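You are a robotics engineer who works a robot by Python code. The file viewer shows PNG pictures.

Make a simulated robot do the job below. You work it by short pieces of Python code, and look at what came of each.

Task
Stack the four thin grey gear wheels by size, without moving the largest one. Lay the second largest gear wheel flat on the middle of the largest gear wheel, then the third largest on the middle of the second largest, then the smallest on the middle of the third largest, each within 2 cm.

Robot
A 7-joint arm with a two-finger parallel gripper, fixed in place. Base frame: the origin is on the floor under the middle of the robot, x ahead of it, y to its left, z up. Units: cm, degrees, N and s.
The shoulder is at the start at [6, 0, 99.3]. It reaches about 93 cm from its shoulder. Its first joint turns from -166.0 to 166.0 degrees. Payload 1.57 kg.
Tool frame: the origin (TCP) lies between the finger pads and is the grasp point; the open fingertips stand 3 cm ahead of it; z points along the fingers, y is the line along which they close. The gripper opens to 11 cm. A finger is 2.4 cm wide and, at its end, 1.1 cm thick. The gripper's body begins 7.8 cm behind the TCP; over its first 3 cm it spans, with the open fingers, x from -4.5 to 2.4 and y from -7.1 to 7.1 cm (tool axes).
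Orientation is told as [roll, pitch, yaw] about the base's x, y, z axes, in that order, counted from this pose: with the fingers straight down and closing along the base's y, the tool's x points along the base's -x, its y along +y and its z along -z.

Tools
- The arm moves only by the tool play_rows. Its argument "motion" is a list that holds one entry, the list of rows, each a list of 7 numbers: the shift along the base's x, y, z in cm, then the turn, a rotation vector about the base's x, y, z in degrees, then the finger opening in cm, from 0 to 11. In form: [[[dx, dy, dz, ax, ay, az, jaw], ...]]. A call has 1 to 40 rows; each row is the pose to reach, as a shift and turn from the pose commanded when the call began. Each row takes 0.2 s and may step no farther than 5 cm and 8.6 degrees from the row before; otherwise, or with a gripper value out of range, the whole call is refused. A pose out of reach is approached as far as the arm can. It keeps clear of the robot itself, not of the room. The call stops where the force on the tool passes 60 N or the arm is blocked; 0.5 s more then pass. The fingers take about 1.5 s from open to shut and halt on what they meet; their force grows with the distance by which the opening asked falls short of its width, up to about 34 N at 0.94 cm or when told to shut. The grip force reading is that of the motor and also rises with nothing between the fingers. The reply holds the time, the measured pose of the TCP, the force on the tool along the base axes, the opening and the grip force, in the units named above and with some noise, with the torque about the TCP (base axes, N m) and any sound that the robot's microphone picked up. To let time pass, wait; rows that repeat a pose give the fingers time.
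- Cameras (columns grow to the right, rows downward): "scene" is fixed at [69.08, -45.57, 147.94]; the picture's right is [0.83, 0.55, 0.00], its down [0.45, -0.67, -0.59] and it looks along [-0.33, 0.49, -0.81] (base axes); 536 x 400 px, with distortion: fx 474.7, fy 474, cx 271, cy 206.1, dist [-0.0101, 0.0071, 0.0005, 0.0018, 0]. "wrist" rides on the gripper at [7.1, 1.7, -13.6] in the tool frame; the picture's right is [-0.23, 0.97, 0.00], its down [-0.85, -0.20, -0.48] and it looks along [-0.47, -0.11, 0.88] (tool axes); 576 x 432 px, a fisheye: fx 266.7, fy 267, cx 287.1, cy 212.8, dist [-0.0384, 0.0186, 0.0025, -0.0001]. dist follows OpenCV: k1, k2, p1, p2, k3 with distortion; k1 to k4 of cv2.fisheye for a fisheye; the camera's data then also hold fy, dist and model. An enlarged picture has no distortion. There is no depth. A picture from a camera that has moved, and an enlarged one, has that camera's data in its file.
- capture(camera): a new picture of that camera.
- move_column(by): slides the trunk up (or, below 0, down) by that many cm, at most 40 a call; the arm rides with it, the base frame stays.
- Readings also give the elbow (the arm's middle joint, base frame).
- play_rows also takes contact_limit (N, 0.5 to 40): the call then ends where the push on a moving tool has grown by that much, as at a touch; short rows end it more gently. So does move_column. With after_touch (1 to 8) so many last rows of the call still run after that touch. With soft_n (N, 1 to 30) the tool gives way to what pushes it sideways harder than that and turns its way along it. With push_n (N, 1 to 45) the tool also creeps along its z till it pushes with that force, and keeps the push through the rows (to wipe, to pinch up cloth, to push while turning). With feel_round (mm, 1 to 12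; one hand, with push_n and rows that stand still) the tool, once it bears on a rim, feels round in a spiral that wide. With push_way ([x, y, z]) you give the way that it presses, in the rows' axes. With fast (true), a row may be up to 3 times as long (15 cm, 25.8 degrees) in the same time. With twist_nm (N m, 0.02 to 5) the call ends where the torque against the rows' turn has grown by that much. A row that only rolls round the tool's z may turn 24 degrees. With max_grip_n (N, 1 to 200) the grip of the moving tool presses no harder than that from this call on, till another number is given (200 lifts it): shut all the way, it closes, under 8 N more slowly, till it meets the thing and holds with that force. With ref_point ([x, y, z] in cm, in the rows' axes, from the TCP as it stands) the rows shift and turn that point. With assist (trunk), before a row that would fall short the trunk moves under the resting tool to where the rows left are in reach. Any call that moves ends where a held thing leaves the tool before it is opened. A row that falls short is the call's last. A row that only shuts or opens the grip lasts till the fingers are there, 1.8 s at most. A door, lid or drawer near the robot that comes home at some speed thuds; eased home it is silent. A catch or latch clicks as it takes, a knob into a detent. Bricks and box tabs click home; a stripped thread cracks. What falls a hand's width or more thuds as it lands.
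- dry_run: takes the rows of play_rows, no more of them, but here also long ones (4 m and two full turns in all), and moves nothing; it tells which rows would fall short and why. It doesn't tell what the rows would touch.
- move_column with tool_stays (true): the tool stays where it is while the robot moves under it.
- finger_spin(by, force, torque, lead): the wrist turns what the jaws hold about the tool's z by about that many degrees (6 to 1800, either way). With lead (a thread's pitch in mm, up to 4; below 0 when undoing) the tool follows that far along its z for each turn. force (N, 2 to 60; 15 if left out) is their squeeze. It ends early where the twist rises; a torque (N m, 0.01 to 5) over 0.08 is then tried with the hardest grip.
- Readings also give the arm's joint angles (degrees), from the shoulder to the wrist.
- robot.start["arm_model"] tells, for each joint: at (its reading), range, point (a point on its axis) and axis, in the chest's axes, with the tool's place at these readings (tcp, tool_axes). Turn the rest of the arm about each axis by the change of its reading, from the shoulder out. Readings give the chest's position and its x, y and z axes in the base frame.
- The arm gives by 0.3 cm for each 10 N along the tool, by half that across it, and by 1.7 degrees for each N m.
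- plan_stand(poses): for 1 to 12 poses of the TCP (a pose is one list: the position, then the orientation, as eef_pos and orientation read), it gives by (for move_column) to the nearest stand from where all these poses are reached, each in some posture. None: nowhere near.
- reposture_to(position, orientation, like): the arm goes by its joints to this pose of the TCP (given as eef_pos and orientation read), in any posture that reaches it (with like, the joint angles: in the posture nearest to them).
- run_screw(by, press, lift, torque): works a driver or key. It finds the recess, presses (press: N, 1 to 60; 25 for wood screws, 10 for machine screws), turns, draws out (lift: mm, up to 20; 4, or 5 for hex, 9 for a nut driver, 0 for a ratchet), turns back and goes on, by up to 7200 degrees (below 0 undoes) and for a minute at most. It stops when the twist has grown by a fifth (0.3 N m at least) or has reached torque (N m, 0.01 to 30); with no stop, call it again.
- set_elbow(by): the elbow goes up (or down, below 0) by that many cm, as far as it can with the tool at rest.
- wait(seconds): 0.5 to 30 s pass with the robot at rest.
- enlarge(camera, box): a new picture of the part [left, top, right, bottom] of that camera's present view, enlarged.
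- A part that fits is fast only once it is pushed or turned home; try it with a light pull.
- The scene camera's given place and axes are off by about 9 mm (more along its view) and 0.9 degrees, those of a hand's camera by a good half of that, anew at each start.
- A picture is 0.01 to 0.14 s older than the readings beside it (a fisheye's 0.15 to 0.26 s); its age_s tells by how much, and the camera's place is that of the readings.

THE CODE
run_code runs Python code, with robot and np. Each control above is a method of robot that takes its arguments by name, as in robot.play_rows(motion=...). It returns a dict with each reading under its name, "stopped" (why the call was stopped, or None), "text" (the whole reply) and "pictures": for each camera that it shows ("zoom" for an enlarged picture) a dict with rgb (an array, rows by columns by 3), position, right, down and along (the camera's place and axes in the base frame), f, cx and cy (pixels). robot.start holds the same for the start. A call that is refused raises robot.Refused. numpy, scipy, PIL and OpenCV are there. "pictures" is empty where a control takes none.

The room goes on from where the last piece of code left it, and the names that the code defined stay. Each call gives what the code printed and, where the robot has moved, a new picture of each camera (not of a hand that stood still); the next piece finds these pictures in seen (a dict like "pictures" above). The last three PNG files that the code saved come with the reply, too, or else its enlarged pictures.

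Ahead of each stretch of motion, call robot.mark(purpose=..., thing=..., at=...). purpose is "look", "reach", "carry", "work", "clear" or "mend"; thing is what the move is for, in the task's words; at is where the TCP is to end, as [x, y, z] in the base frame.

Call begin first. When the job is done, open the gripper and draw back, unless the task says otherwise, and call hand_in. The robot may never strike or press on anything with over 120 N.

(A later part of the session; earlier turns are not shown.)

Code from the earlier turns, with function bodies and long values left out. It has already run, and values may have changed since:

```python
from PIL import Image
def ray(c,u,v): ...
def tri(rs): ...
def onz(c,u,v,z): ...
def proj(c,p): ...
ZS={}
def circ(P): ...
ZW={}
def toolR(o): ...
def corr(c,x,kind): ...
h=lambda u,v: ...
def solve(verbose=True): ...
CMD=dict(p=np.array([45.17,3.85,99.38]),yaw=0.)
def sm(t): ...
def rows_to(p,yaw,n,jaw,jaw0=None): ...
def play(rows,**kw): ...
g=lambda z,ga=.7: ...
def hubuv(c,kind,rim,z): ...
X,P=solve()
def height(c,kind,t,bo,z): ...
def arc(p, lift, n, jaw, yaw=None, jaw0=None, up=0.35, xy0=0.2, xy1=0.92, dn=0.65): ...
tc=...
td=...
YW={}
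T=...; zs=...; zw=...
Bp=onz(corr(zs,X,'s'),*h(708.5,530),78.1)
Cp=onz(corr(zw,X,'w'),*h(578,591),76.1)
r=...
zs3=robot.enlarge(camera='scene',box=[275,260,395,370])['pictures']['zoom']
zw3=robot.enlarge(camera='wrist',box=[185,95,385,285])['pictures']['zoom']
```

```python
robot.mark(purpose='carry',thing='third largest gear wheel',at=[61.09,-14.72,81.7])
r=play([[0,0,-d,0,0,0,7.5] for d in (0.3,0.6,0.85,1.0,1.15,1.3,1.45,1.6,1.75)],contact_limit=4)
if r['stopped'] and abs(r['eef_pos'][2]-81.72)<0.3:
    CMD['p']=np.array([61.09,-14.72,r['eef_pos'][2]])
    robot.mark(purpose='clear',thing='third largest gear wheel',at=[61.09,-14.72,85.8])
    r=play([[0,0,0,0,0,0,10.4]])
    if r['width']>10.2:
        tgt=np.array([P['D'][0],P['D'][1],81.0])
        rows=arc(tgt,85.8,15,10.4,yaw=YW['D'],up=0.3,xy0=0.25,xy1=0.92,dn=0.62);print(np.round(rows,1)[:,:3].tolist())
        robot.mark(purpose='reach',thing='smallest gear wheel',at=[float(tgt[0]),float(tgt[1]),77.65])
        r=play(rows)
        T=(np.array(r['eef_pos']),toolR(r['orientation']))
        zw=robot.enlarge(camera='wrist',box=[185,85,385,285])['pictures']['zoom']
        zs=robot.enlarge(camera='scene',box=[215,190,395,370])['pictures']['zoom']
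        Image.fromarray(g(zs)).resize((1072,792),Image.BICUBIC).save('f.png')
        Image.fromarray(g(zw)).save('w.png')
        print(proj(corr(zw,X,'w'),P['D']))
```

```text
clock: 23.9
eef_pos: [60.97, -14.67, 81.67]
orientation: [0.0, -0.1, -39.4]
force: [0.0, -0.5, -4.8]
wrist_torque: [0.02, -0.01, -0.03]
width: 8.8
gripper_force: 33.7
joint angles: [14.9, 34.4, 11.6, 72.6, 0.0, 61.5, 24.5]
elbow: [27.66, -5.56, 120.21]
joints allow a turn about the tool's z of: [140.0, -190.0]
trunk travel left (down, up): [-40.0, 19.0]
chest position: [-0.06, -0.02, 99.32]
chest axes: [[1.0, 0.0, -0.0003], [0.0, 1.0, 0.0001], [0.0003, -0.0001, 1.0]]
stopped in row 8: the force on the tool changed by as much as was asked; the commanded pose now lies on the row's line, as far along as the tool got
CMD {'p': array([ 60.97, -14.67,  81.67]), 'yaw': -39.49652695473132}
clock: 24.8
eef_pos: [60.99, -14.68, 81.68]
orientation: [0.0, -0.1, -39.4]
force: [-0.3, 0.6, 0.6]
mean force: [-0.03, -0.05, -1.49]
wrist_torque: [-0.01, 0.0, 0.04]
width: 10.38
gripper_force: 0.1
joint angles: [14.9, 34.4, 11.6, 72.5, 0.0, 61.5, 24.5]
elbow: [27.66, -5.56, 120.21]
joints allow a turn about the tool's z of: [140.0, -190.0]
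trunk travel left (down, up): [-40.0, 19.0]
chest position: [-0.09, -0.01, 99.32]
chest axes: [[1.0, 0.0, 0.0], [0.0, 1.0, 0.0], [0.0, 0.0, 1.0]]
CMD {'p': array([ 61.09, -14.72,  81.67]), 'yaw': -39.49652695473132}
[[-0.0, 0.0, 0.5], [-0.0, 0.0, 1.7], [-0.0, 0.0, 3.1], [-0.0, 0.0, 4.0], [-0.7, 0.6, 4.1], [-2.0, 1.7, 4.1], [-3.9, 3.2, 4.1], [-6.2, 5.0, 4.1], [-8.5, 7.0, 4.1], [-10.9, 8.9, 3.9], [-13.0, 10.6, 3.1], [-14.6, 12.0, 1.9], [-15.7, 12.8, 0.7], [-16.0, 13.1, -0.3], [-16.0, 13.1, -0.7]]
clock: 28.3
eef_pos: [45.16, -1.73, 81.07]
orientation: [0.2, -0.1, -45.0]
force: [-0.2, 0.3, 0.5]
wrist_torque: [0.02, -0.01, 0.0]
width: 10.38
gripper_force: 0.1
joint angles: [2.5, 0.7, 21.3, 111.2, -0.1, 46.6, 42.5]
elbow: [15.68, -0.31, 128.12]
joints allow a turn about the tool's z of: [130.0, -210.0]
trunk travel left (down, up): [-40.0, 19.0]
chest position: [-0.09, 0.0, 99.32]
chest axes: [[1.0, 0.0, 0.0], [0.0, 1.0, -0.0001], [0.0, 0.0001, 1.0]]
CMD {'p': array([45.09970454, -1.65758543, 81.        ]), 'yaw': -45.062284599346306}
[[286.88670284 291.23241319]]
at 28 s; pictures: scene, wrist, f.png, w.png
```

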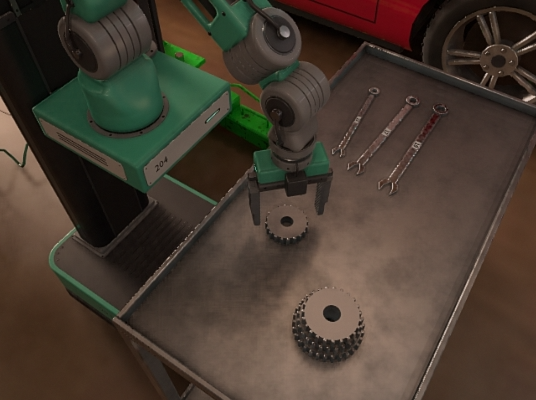

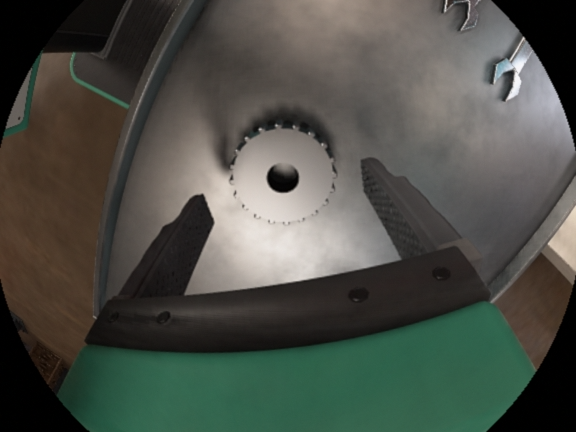

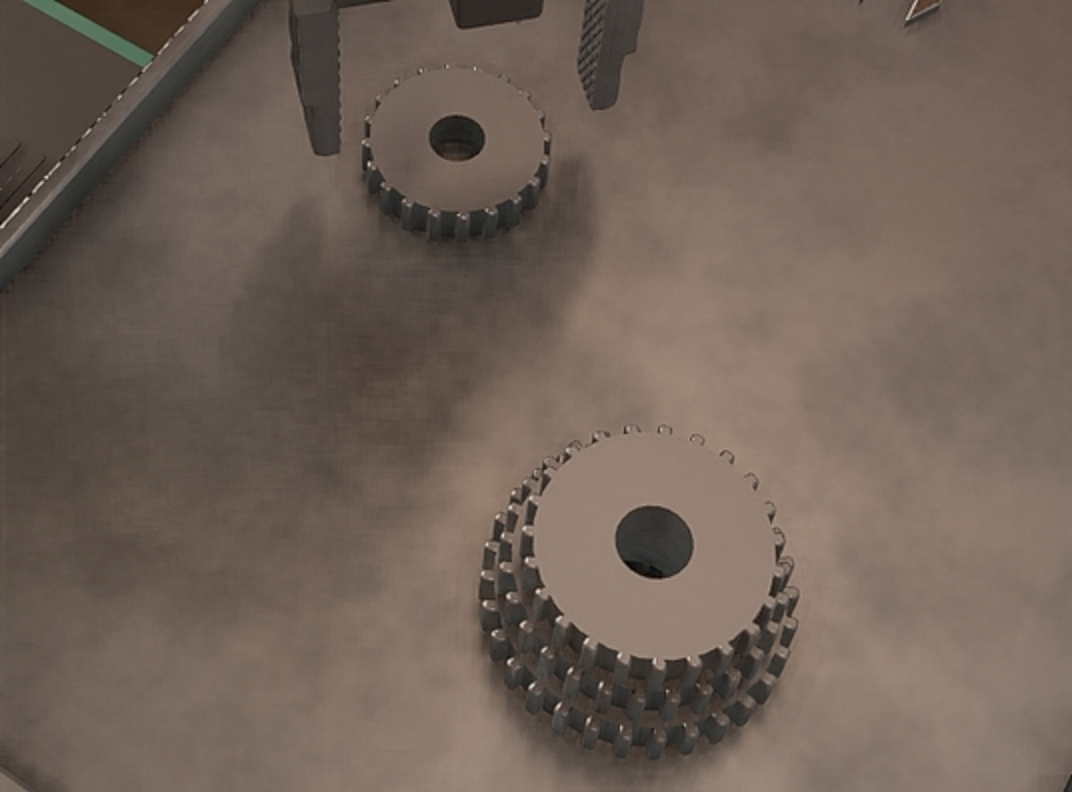

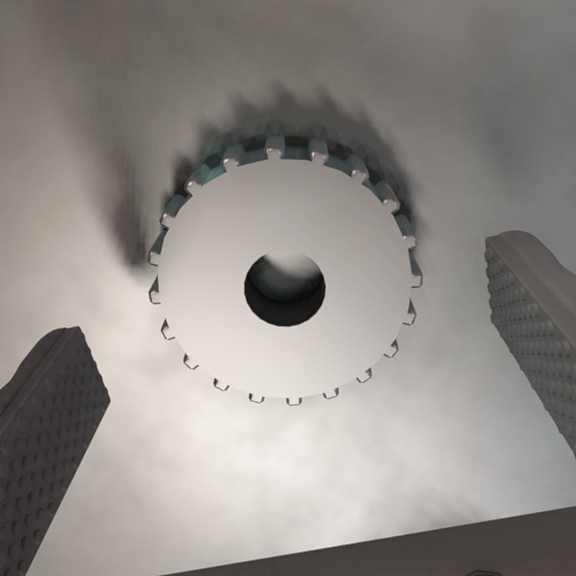

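```python
Cs=onz(corr(zs,X,'s'),*h(654,542),80.1);Dp=onz(corr(zw,X,'w'),285,289.5,76.1);print(Cs,Dp, T[1].T@(Dp-T[0]))
robot.mark(purpose='reach',thing='smallest gear wheel',at=[45.07,-1.63,77.65])
r=play(rows_to([45.08,-1.64,77.65],YW['D'],6,10.4),contact_limit=5)
if r['stopped'] is None:
    r=play([[0,0,0,0,0,0,6.4]])
    if 7.2<r['width']<8.2 and r['gripper_force']>20:
        gz=CMD['p'][2]
        tgt=np.array([P['A'][0],P['A'][1],gz+6.0+1.2])
        rows=arc(tgt,gz+8.8,17,6.4,up=0.42,xy0=0.16,xy1=0.92,dn=0.7);print(np.round(rows,1)[:,:3].tolist())
        robot.mark(purpose='carry',thing='smallest gear wheel',at=[float(tgt[0]),float(tgt[1]),float(gz+6)])
        r=play(rows)
zs3=robot.enlarge(camera='scene',box=[275,260,395,370])['pictures']['zoom']
zw3=robot.enlarge(camera='wrist',box=[185,85,385,285])['pictures']['zoom']
Image.fromarray(g(zs3)).resize((1072,792),Image.BICUBIC).save('f.png')
Image.fromarray(g(zw3)).save('w.png')
```

```text
[ 61.1909626  -14.80836457  80.1       ] [45.01978424 -1.6293988  76.1       ] [ 0.17895733 -0.04535903  4.96956717]
clock: 30.4
eef_pos: [44.94, -1.65, 77.59]
orientation: [0.2, -0.1, -45.0]
force: [-0.3, -0.1, 0.2]
wrist_torque: [0.0, 0.01, 0.0]
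width: 10.38
gripper_force: 0.0
joint angles: [2.5, 3.7, 23.6, 110.9, -0.1, 41.6, 42.5]
elbow: [17.72, -0.29, 126.97]
joints allow a turn about the tool's z of: [130.0, -210.0]
trunk travel left (down, up): [-40.0, 19.0]
chest position: [-0.09, -0.01, 99.32]
chest axes: [[1.0, 0.0, 0.0], [0.0, 1.0, 0.0], [0.0, 0.0, 1.0]]
CMD {'p': array([45.08, -1.64, 77.65]), 'yaw': -45.062284599346306}
clock: 31.4
eef_pos: [44.94, -1.65, 77.59]
orientation: [0.4, -0.1, -44.9]
force: [0.7, 1.1, -0.4]
mean force: [0.33, -0.09, 0.16]
wrist_torque: [-0.1, 0.08, 0.02]
width: 7.61
gripper_force: 33.9
joint angles: [2.5, 3.7, 23.6, 110.9, -0.1, 41.5, 42.5]
elbow: [17.72, -0.29, 126.97]
joints allow a turn about the tool's z of: [130.0, -210.0]
trunk travel left (down, up): [-40.0, 19.0]
chest position: [-0.09, -0.01, 99.32]
chest axes: [[1.0, 0.0, 0.0], [0.0, 1.0, 0.0], [0.0, 0.0, 1.0]]
CMD {'p': array([45.08, -1.64, 77.65]), 'yaw': -45.062284599346306}
[[0.0, -0.0, 0.5], [0.0, -0.0, 1.7], [0.0, -0.0, 3.4], [0.4, -0.4, 5.2], [1.3, -1.1, 6.9], [2.6, -2.1, 8.2], [4.1, -3.4, 8.8], [5.8, -4.8, 8.8], [7.7, -6.3, 8.8], [9.5, -7.8, 8.8], [11.3, -9.2, 8.8], [12.9, -10.6, 8.8], [14.3, -11.7, 8.6], [15.3, -12.5, 8.2], [15.9, -13.0, 7.7], [16.0, -13.1, 7.4], [16.0, -13.1, 7.2]]
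clock: 35.0
eef_pos: [61.12, -14.65, 85.09]
orientation: [0.2, -0.1, -45.0]
force: [0.1, 0.4, -4.9]
wrist_torque: [-0.02, 0.0, -0.01]
width: 7.6
gripper_force: 33.6
joint angles: [15.0, 31.7, 11.5, 71.4, -0.2, 65.2, 30.2]
elbow: [26.97, -5.64, 121.05]
joints allow a turn about the tool's z of: [140.0, -200.0]
trunk travel left (down, up): [-40.0, 19.0]
chest position: [-0.06, -0.01, 99.32]
chest axes: [[1.0, 0.0, -0.0004], [0.0, 1.0, 0.0], [0.0004, 0.0, 1.0]]
CMD {'p': array([ 61.08811182, -14.7231482 ,  84.85      ]), 'yaw': -45.062284599346306}
at 35 s; pictures: scene, wrist, f.png, w.png
```

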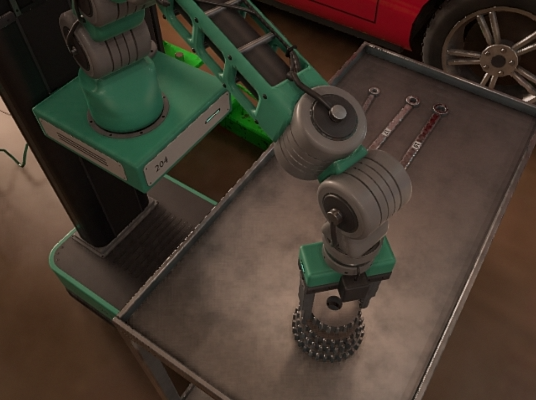

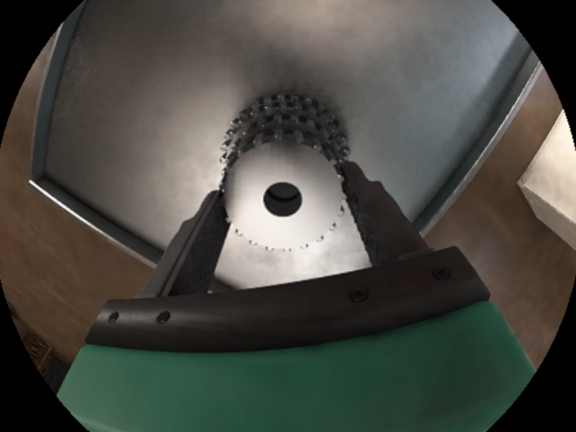

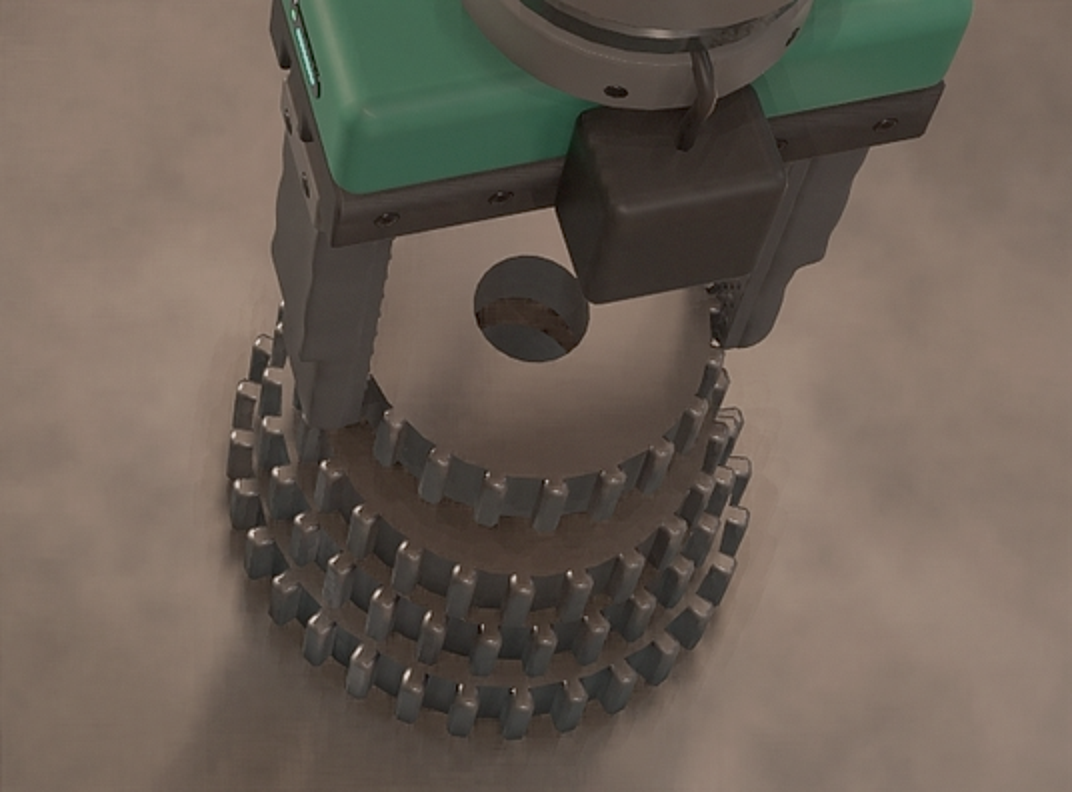

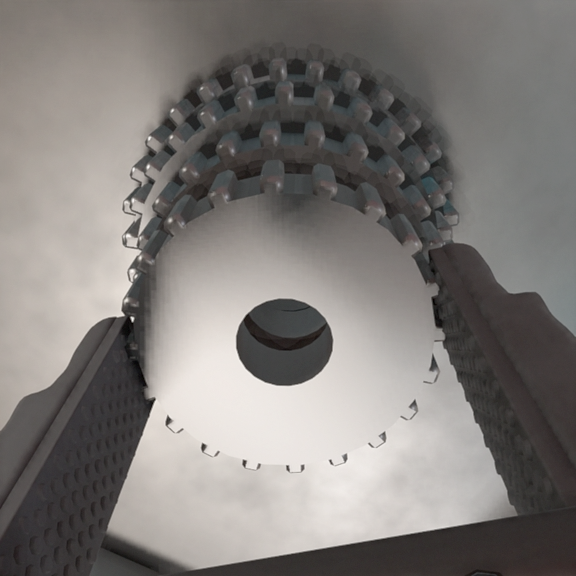

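```python
robot.mark(purpose='carry',thing='smallest gear wheel',at=[61.09,-14.72,83.65])
r=play([[0,0,-d,0,0,0,6.4] for d in (0.3,0.6,0.85,1.05,1.2,1.35,1.5,1.65,1.8,1.95)],contact_limit=4)
if r['stopped'] and abs(r['eef_pos'][2]-83.65)<0.35:
    CMD['p']=np.array([61.09,-14.72,r['eef_pos'][2]])
    robot.mark(purpose='clear',thing='smallest gear wheel',at=[61.09,-14.72,97.0])
    r=play([[0,0,0,0,0,0,9.6]])
    if r['width']>9.3:
        r=play(rows_to([61.09,-14.72,97.0],CMD['yaw'],8,11,jaw0=9.6))
        zw=robot.enlarge(camera='wrist',box=[225,85,345,205])['pictures']['zoom']
        zs=robot.enlarge(camera='scene',box=[275,260,395,370])['pictures']['zoom']
        Image.fromarray(g(zs)).resize((1072,792),Image.BICUBIC).save('f.png')
        Image.fromarray(g(zw)).save('w.png')
        for z in (76.1,78.1,80.1,82.1): print(z,proj(corr(zs,X,'s'),[*P['A'][:2],z])*2+.5,proj(corr(zw,X,'w'),[*P['A'][:2],z]))
```

```text
clock: 37.1
eef_pos: [61.01, -14.67, 83.63]
orientation: [0.2, -0.1, -45.0]
force: [-0.8, -0.2, -3.9]
wrist_torque: [0.03, 0.0, 0.0]
width: 7.6
gripper_force: 33.9
joint angles: [15.0, 32.4, 12.2, 71.6, -0.3, 63.6, 30.2]
elbow: [27.55, -5.72, 120.88]
joints allow a turn about the tool's z of: [140.0, -200.0]
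trunk travel left (down, up): [-40.0, 19.0]
chest position: [-0.06, -0.02, 99.32]
chest axes: [[1.0, 0.0, -0.0003], [0.0, 1.0, 0.0001], [0.0003, -0.0001, 1.0]]
stopped in row 8: the force on the tool changed by as much as was asked; the commanded pose now lies on the row's line, as far along as the tool got
CMD {'p': array([ 61.01, -14.67,  83.63]), 'yaw': -45.062284599346306}
clock: 37.8
eef_pos: [60.99, -14.85, 83.62]
orientation: [0.2, -0.1, -45.0]
force: [-1.0, 0.1, 0.2]
mean force: [0.32, 0.14, -1.82]
wrist_torque: [0.0, 0.0, -0.03]
width: 9.6
gripper_force: 0.0
joint angles: [15.1, 32.3, 12.3, 71.7, -0.3, 63.5, 30.1]
elbow: [27.0, -5.57, 121.15]
joints allow a turn about the tool's z of: [140.0, -200.0]
trunk travel left (down, up): [-40.0, 19.0]
chest position: [-0.09, -0.01, 99.33]
chest axes: [[1.0, 0.0, 0.0], [0.0, 1.0, 0.0], [0.0, 0.0, 1.0]]
CMD {'p': array([ 61.09, -14.72,  83.63]), 'yaw': -45.062284599346306}
clock: 39.9
eef_pos: [60.95, -14.72, 97.05]
orientation: [0.1, 0.1, -45.0]
force: [0.2, 0.3, -0.5]
wrist_torque: [-0.01, 0.02, -0.01]
width: 10.98
gripper_force: 0.1
joint angles: [15.0, 29.8, 5.2, 64.0, -0.4, 81.1, 30.4]
elbow: [24.98, -4.91, 123.6]
joints allow a turn about the tool's z of: [140.0, -200.0]
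trunk travel left (down, up): [-40.0, 19.0]
chest position: [-0.09, -0.01, 99.32]
chest axes: [[1.0, 0.0, 0.0], [0.0, 1.0, 0.0], [0.0, 0.0, 1.0]]
CMD {'p': array([ 61.09, -14.72,  97.  ]), 'yaw': -45.062284599346306}
76.1 [[490.7167697  453.29453564]] [[300.89854333 267.3092931 ]]
78.1 [[500.7827386  416.57345378]] [[300.18795735 283.14243291]]
80.1 [[511.29463305 378.22561656]] [[299.39327766 300.84933244]]
82.1 [[522.28275624 338.14047669]] [[298.4986374  320.78353433]]
at 40 s; pictures: scene, wrist, f.png, w.png
```

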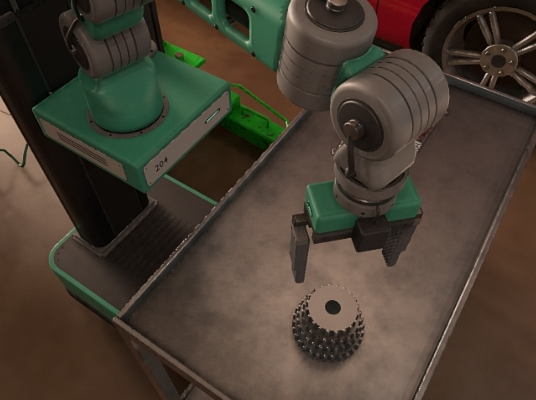

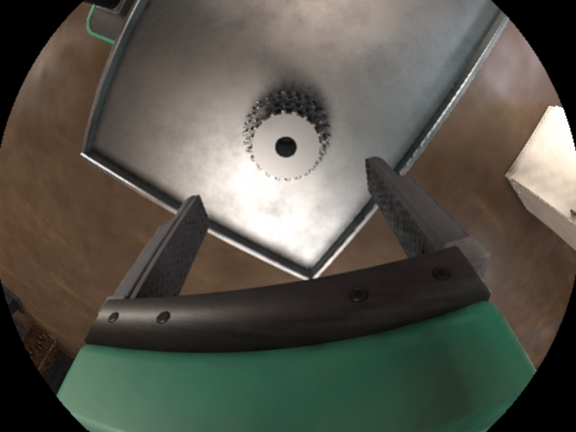

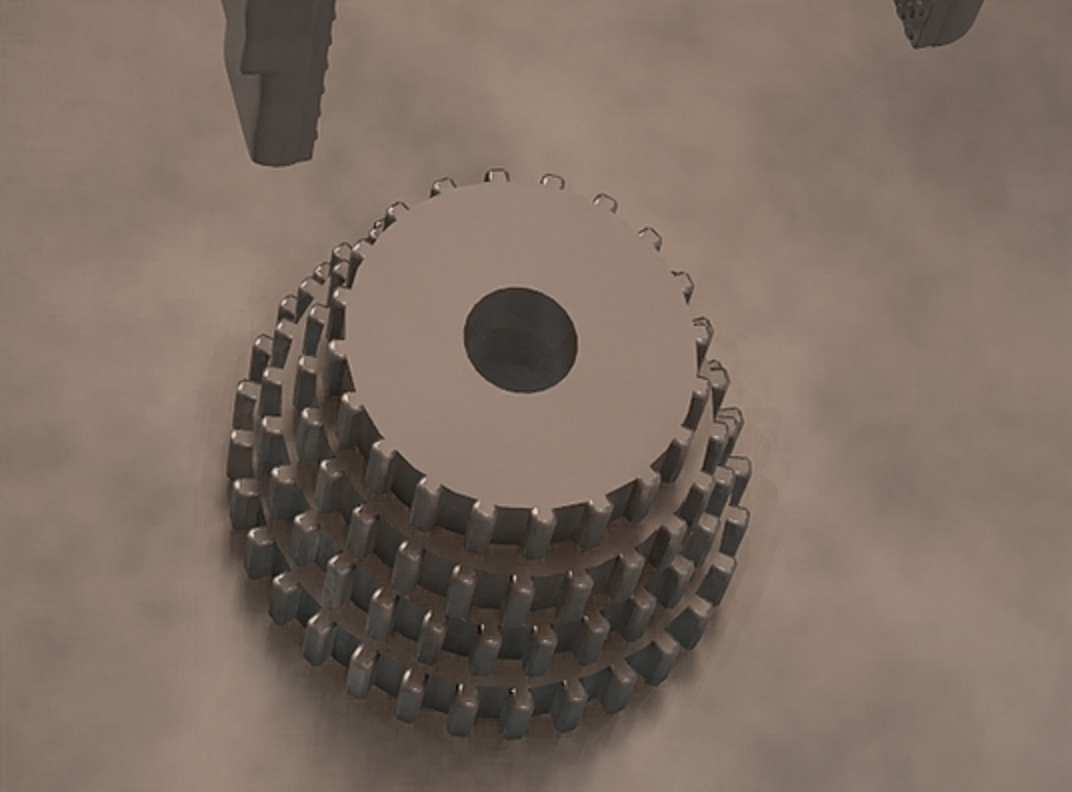

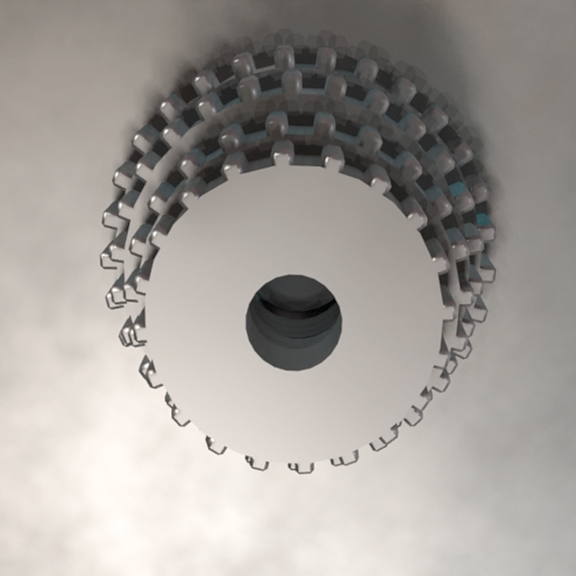

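```python
Ds=onz(corr(zs,X,'s'),*h(521,340),82.1)
print('offsets',np.linalg.norm(Bp[:2]-P['A'][:2]),np.linalg.norm(Cs[:2]-Bp[:2]),np.linalg.norm(Ds[:2]-Cs[:2]))
za=robot.enlarge(camera='scene',box=[283,280,373,370])['pictures']['zoom']
Image.fromarray(np.hstack([g(ZS['A']),g(za)])).save('cmp.png')
```

```text
offsets 0.10808275674053058 0.24071086820122417 0.11003260679593972
at 40 s; pictures: cmp.png
```

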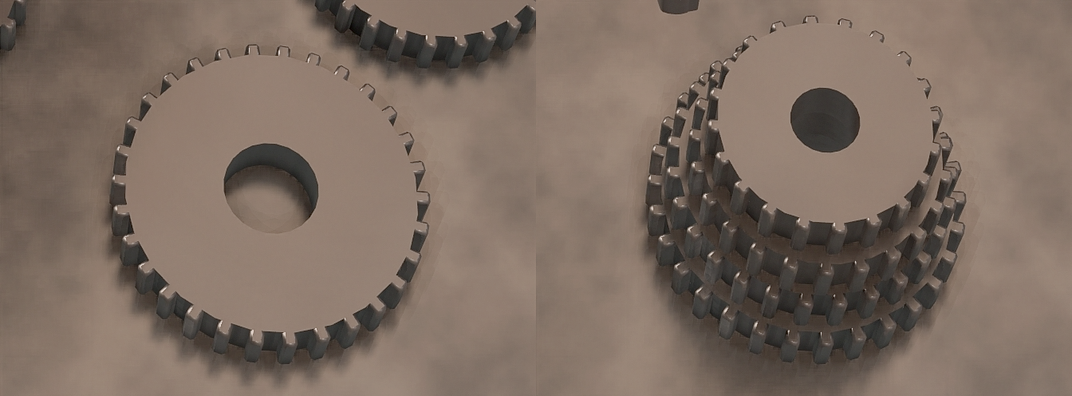

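Request:
hand_in()

```text
Handed in.
```

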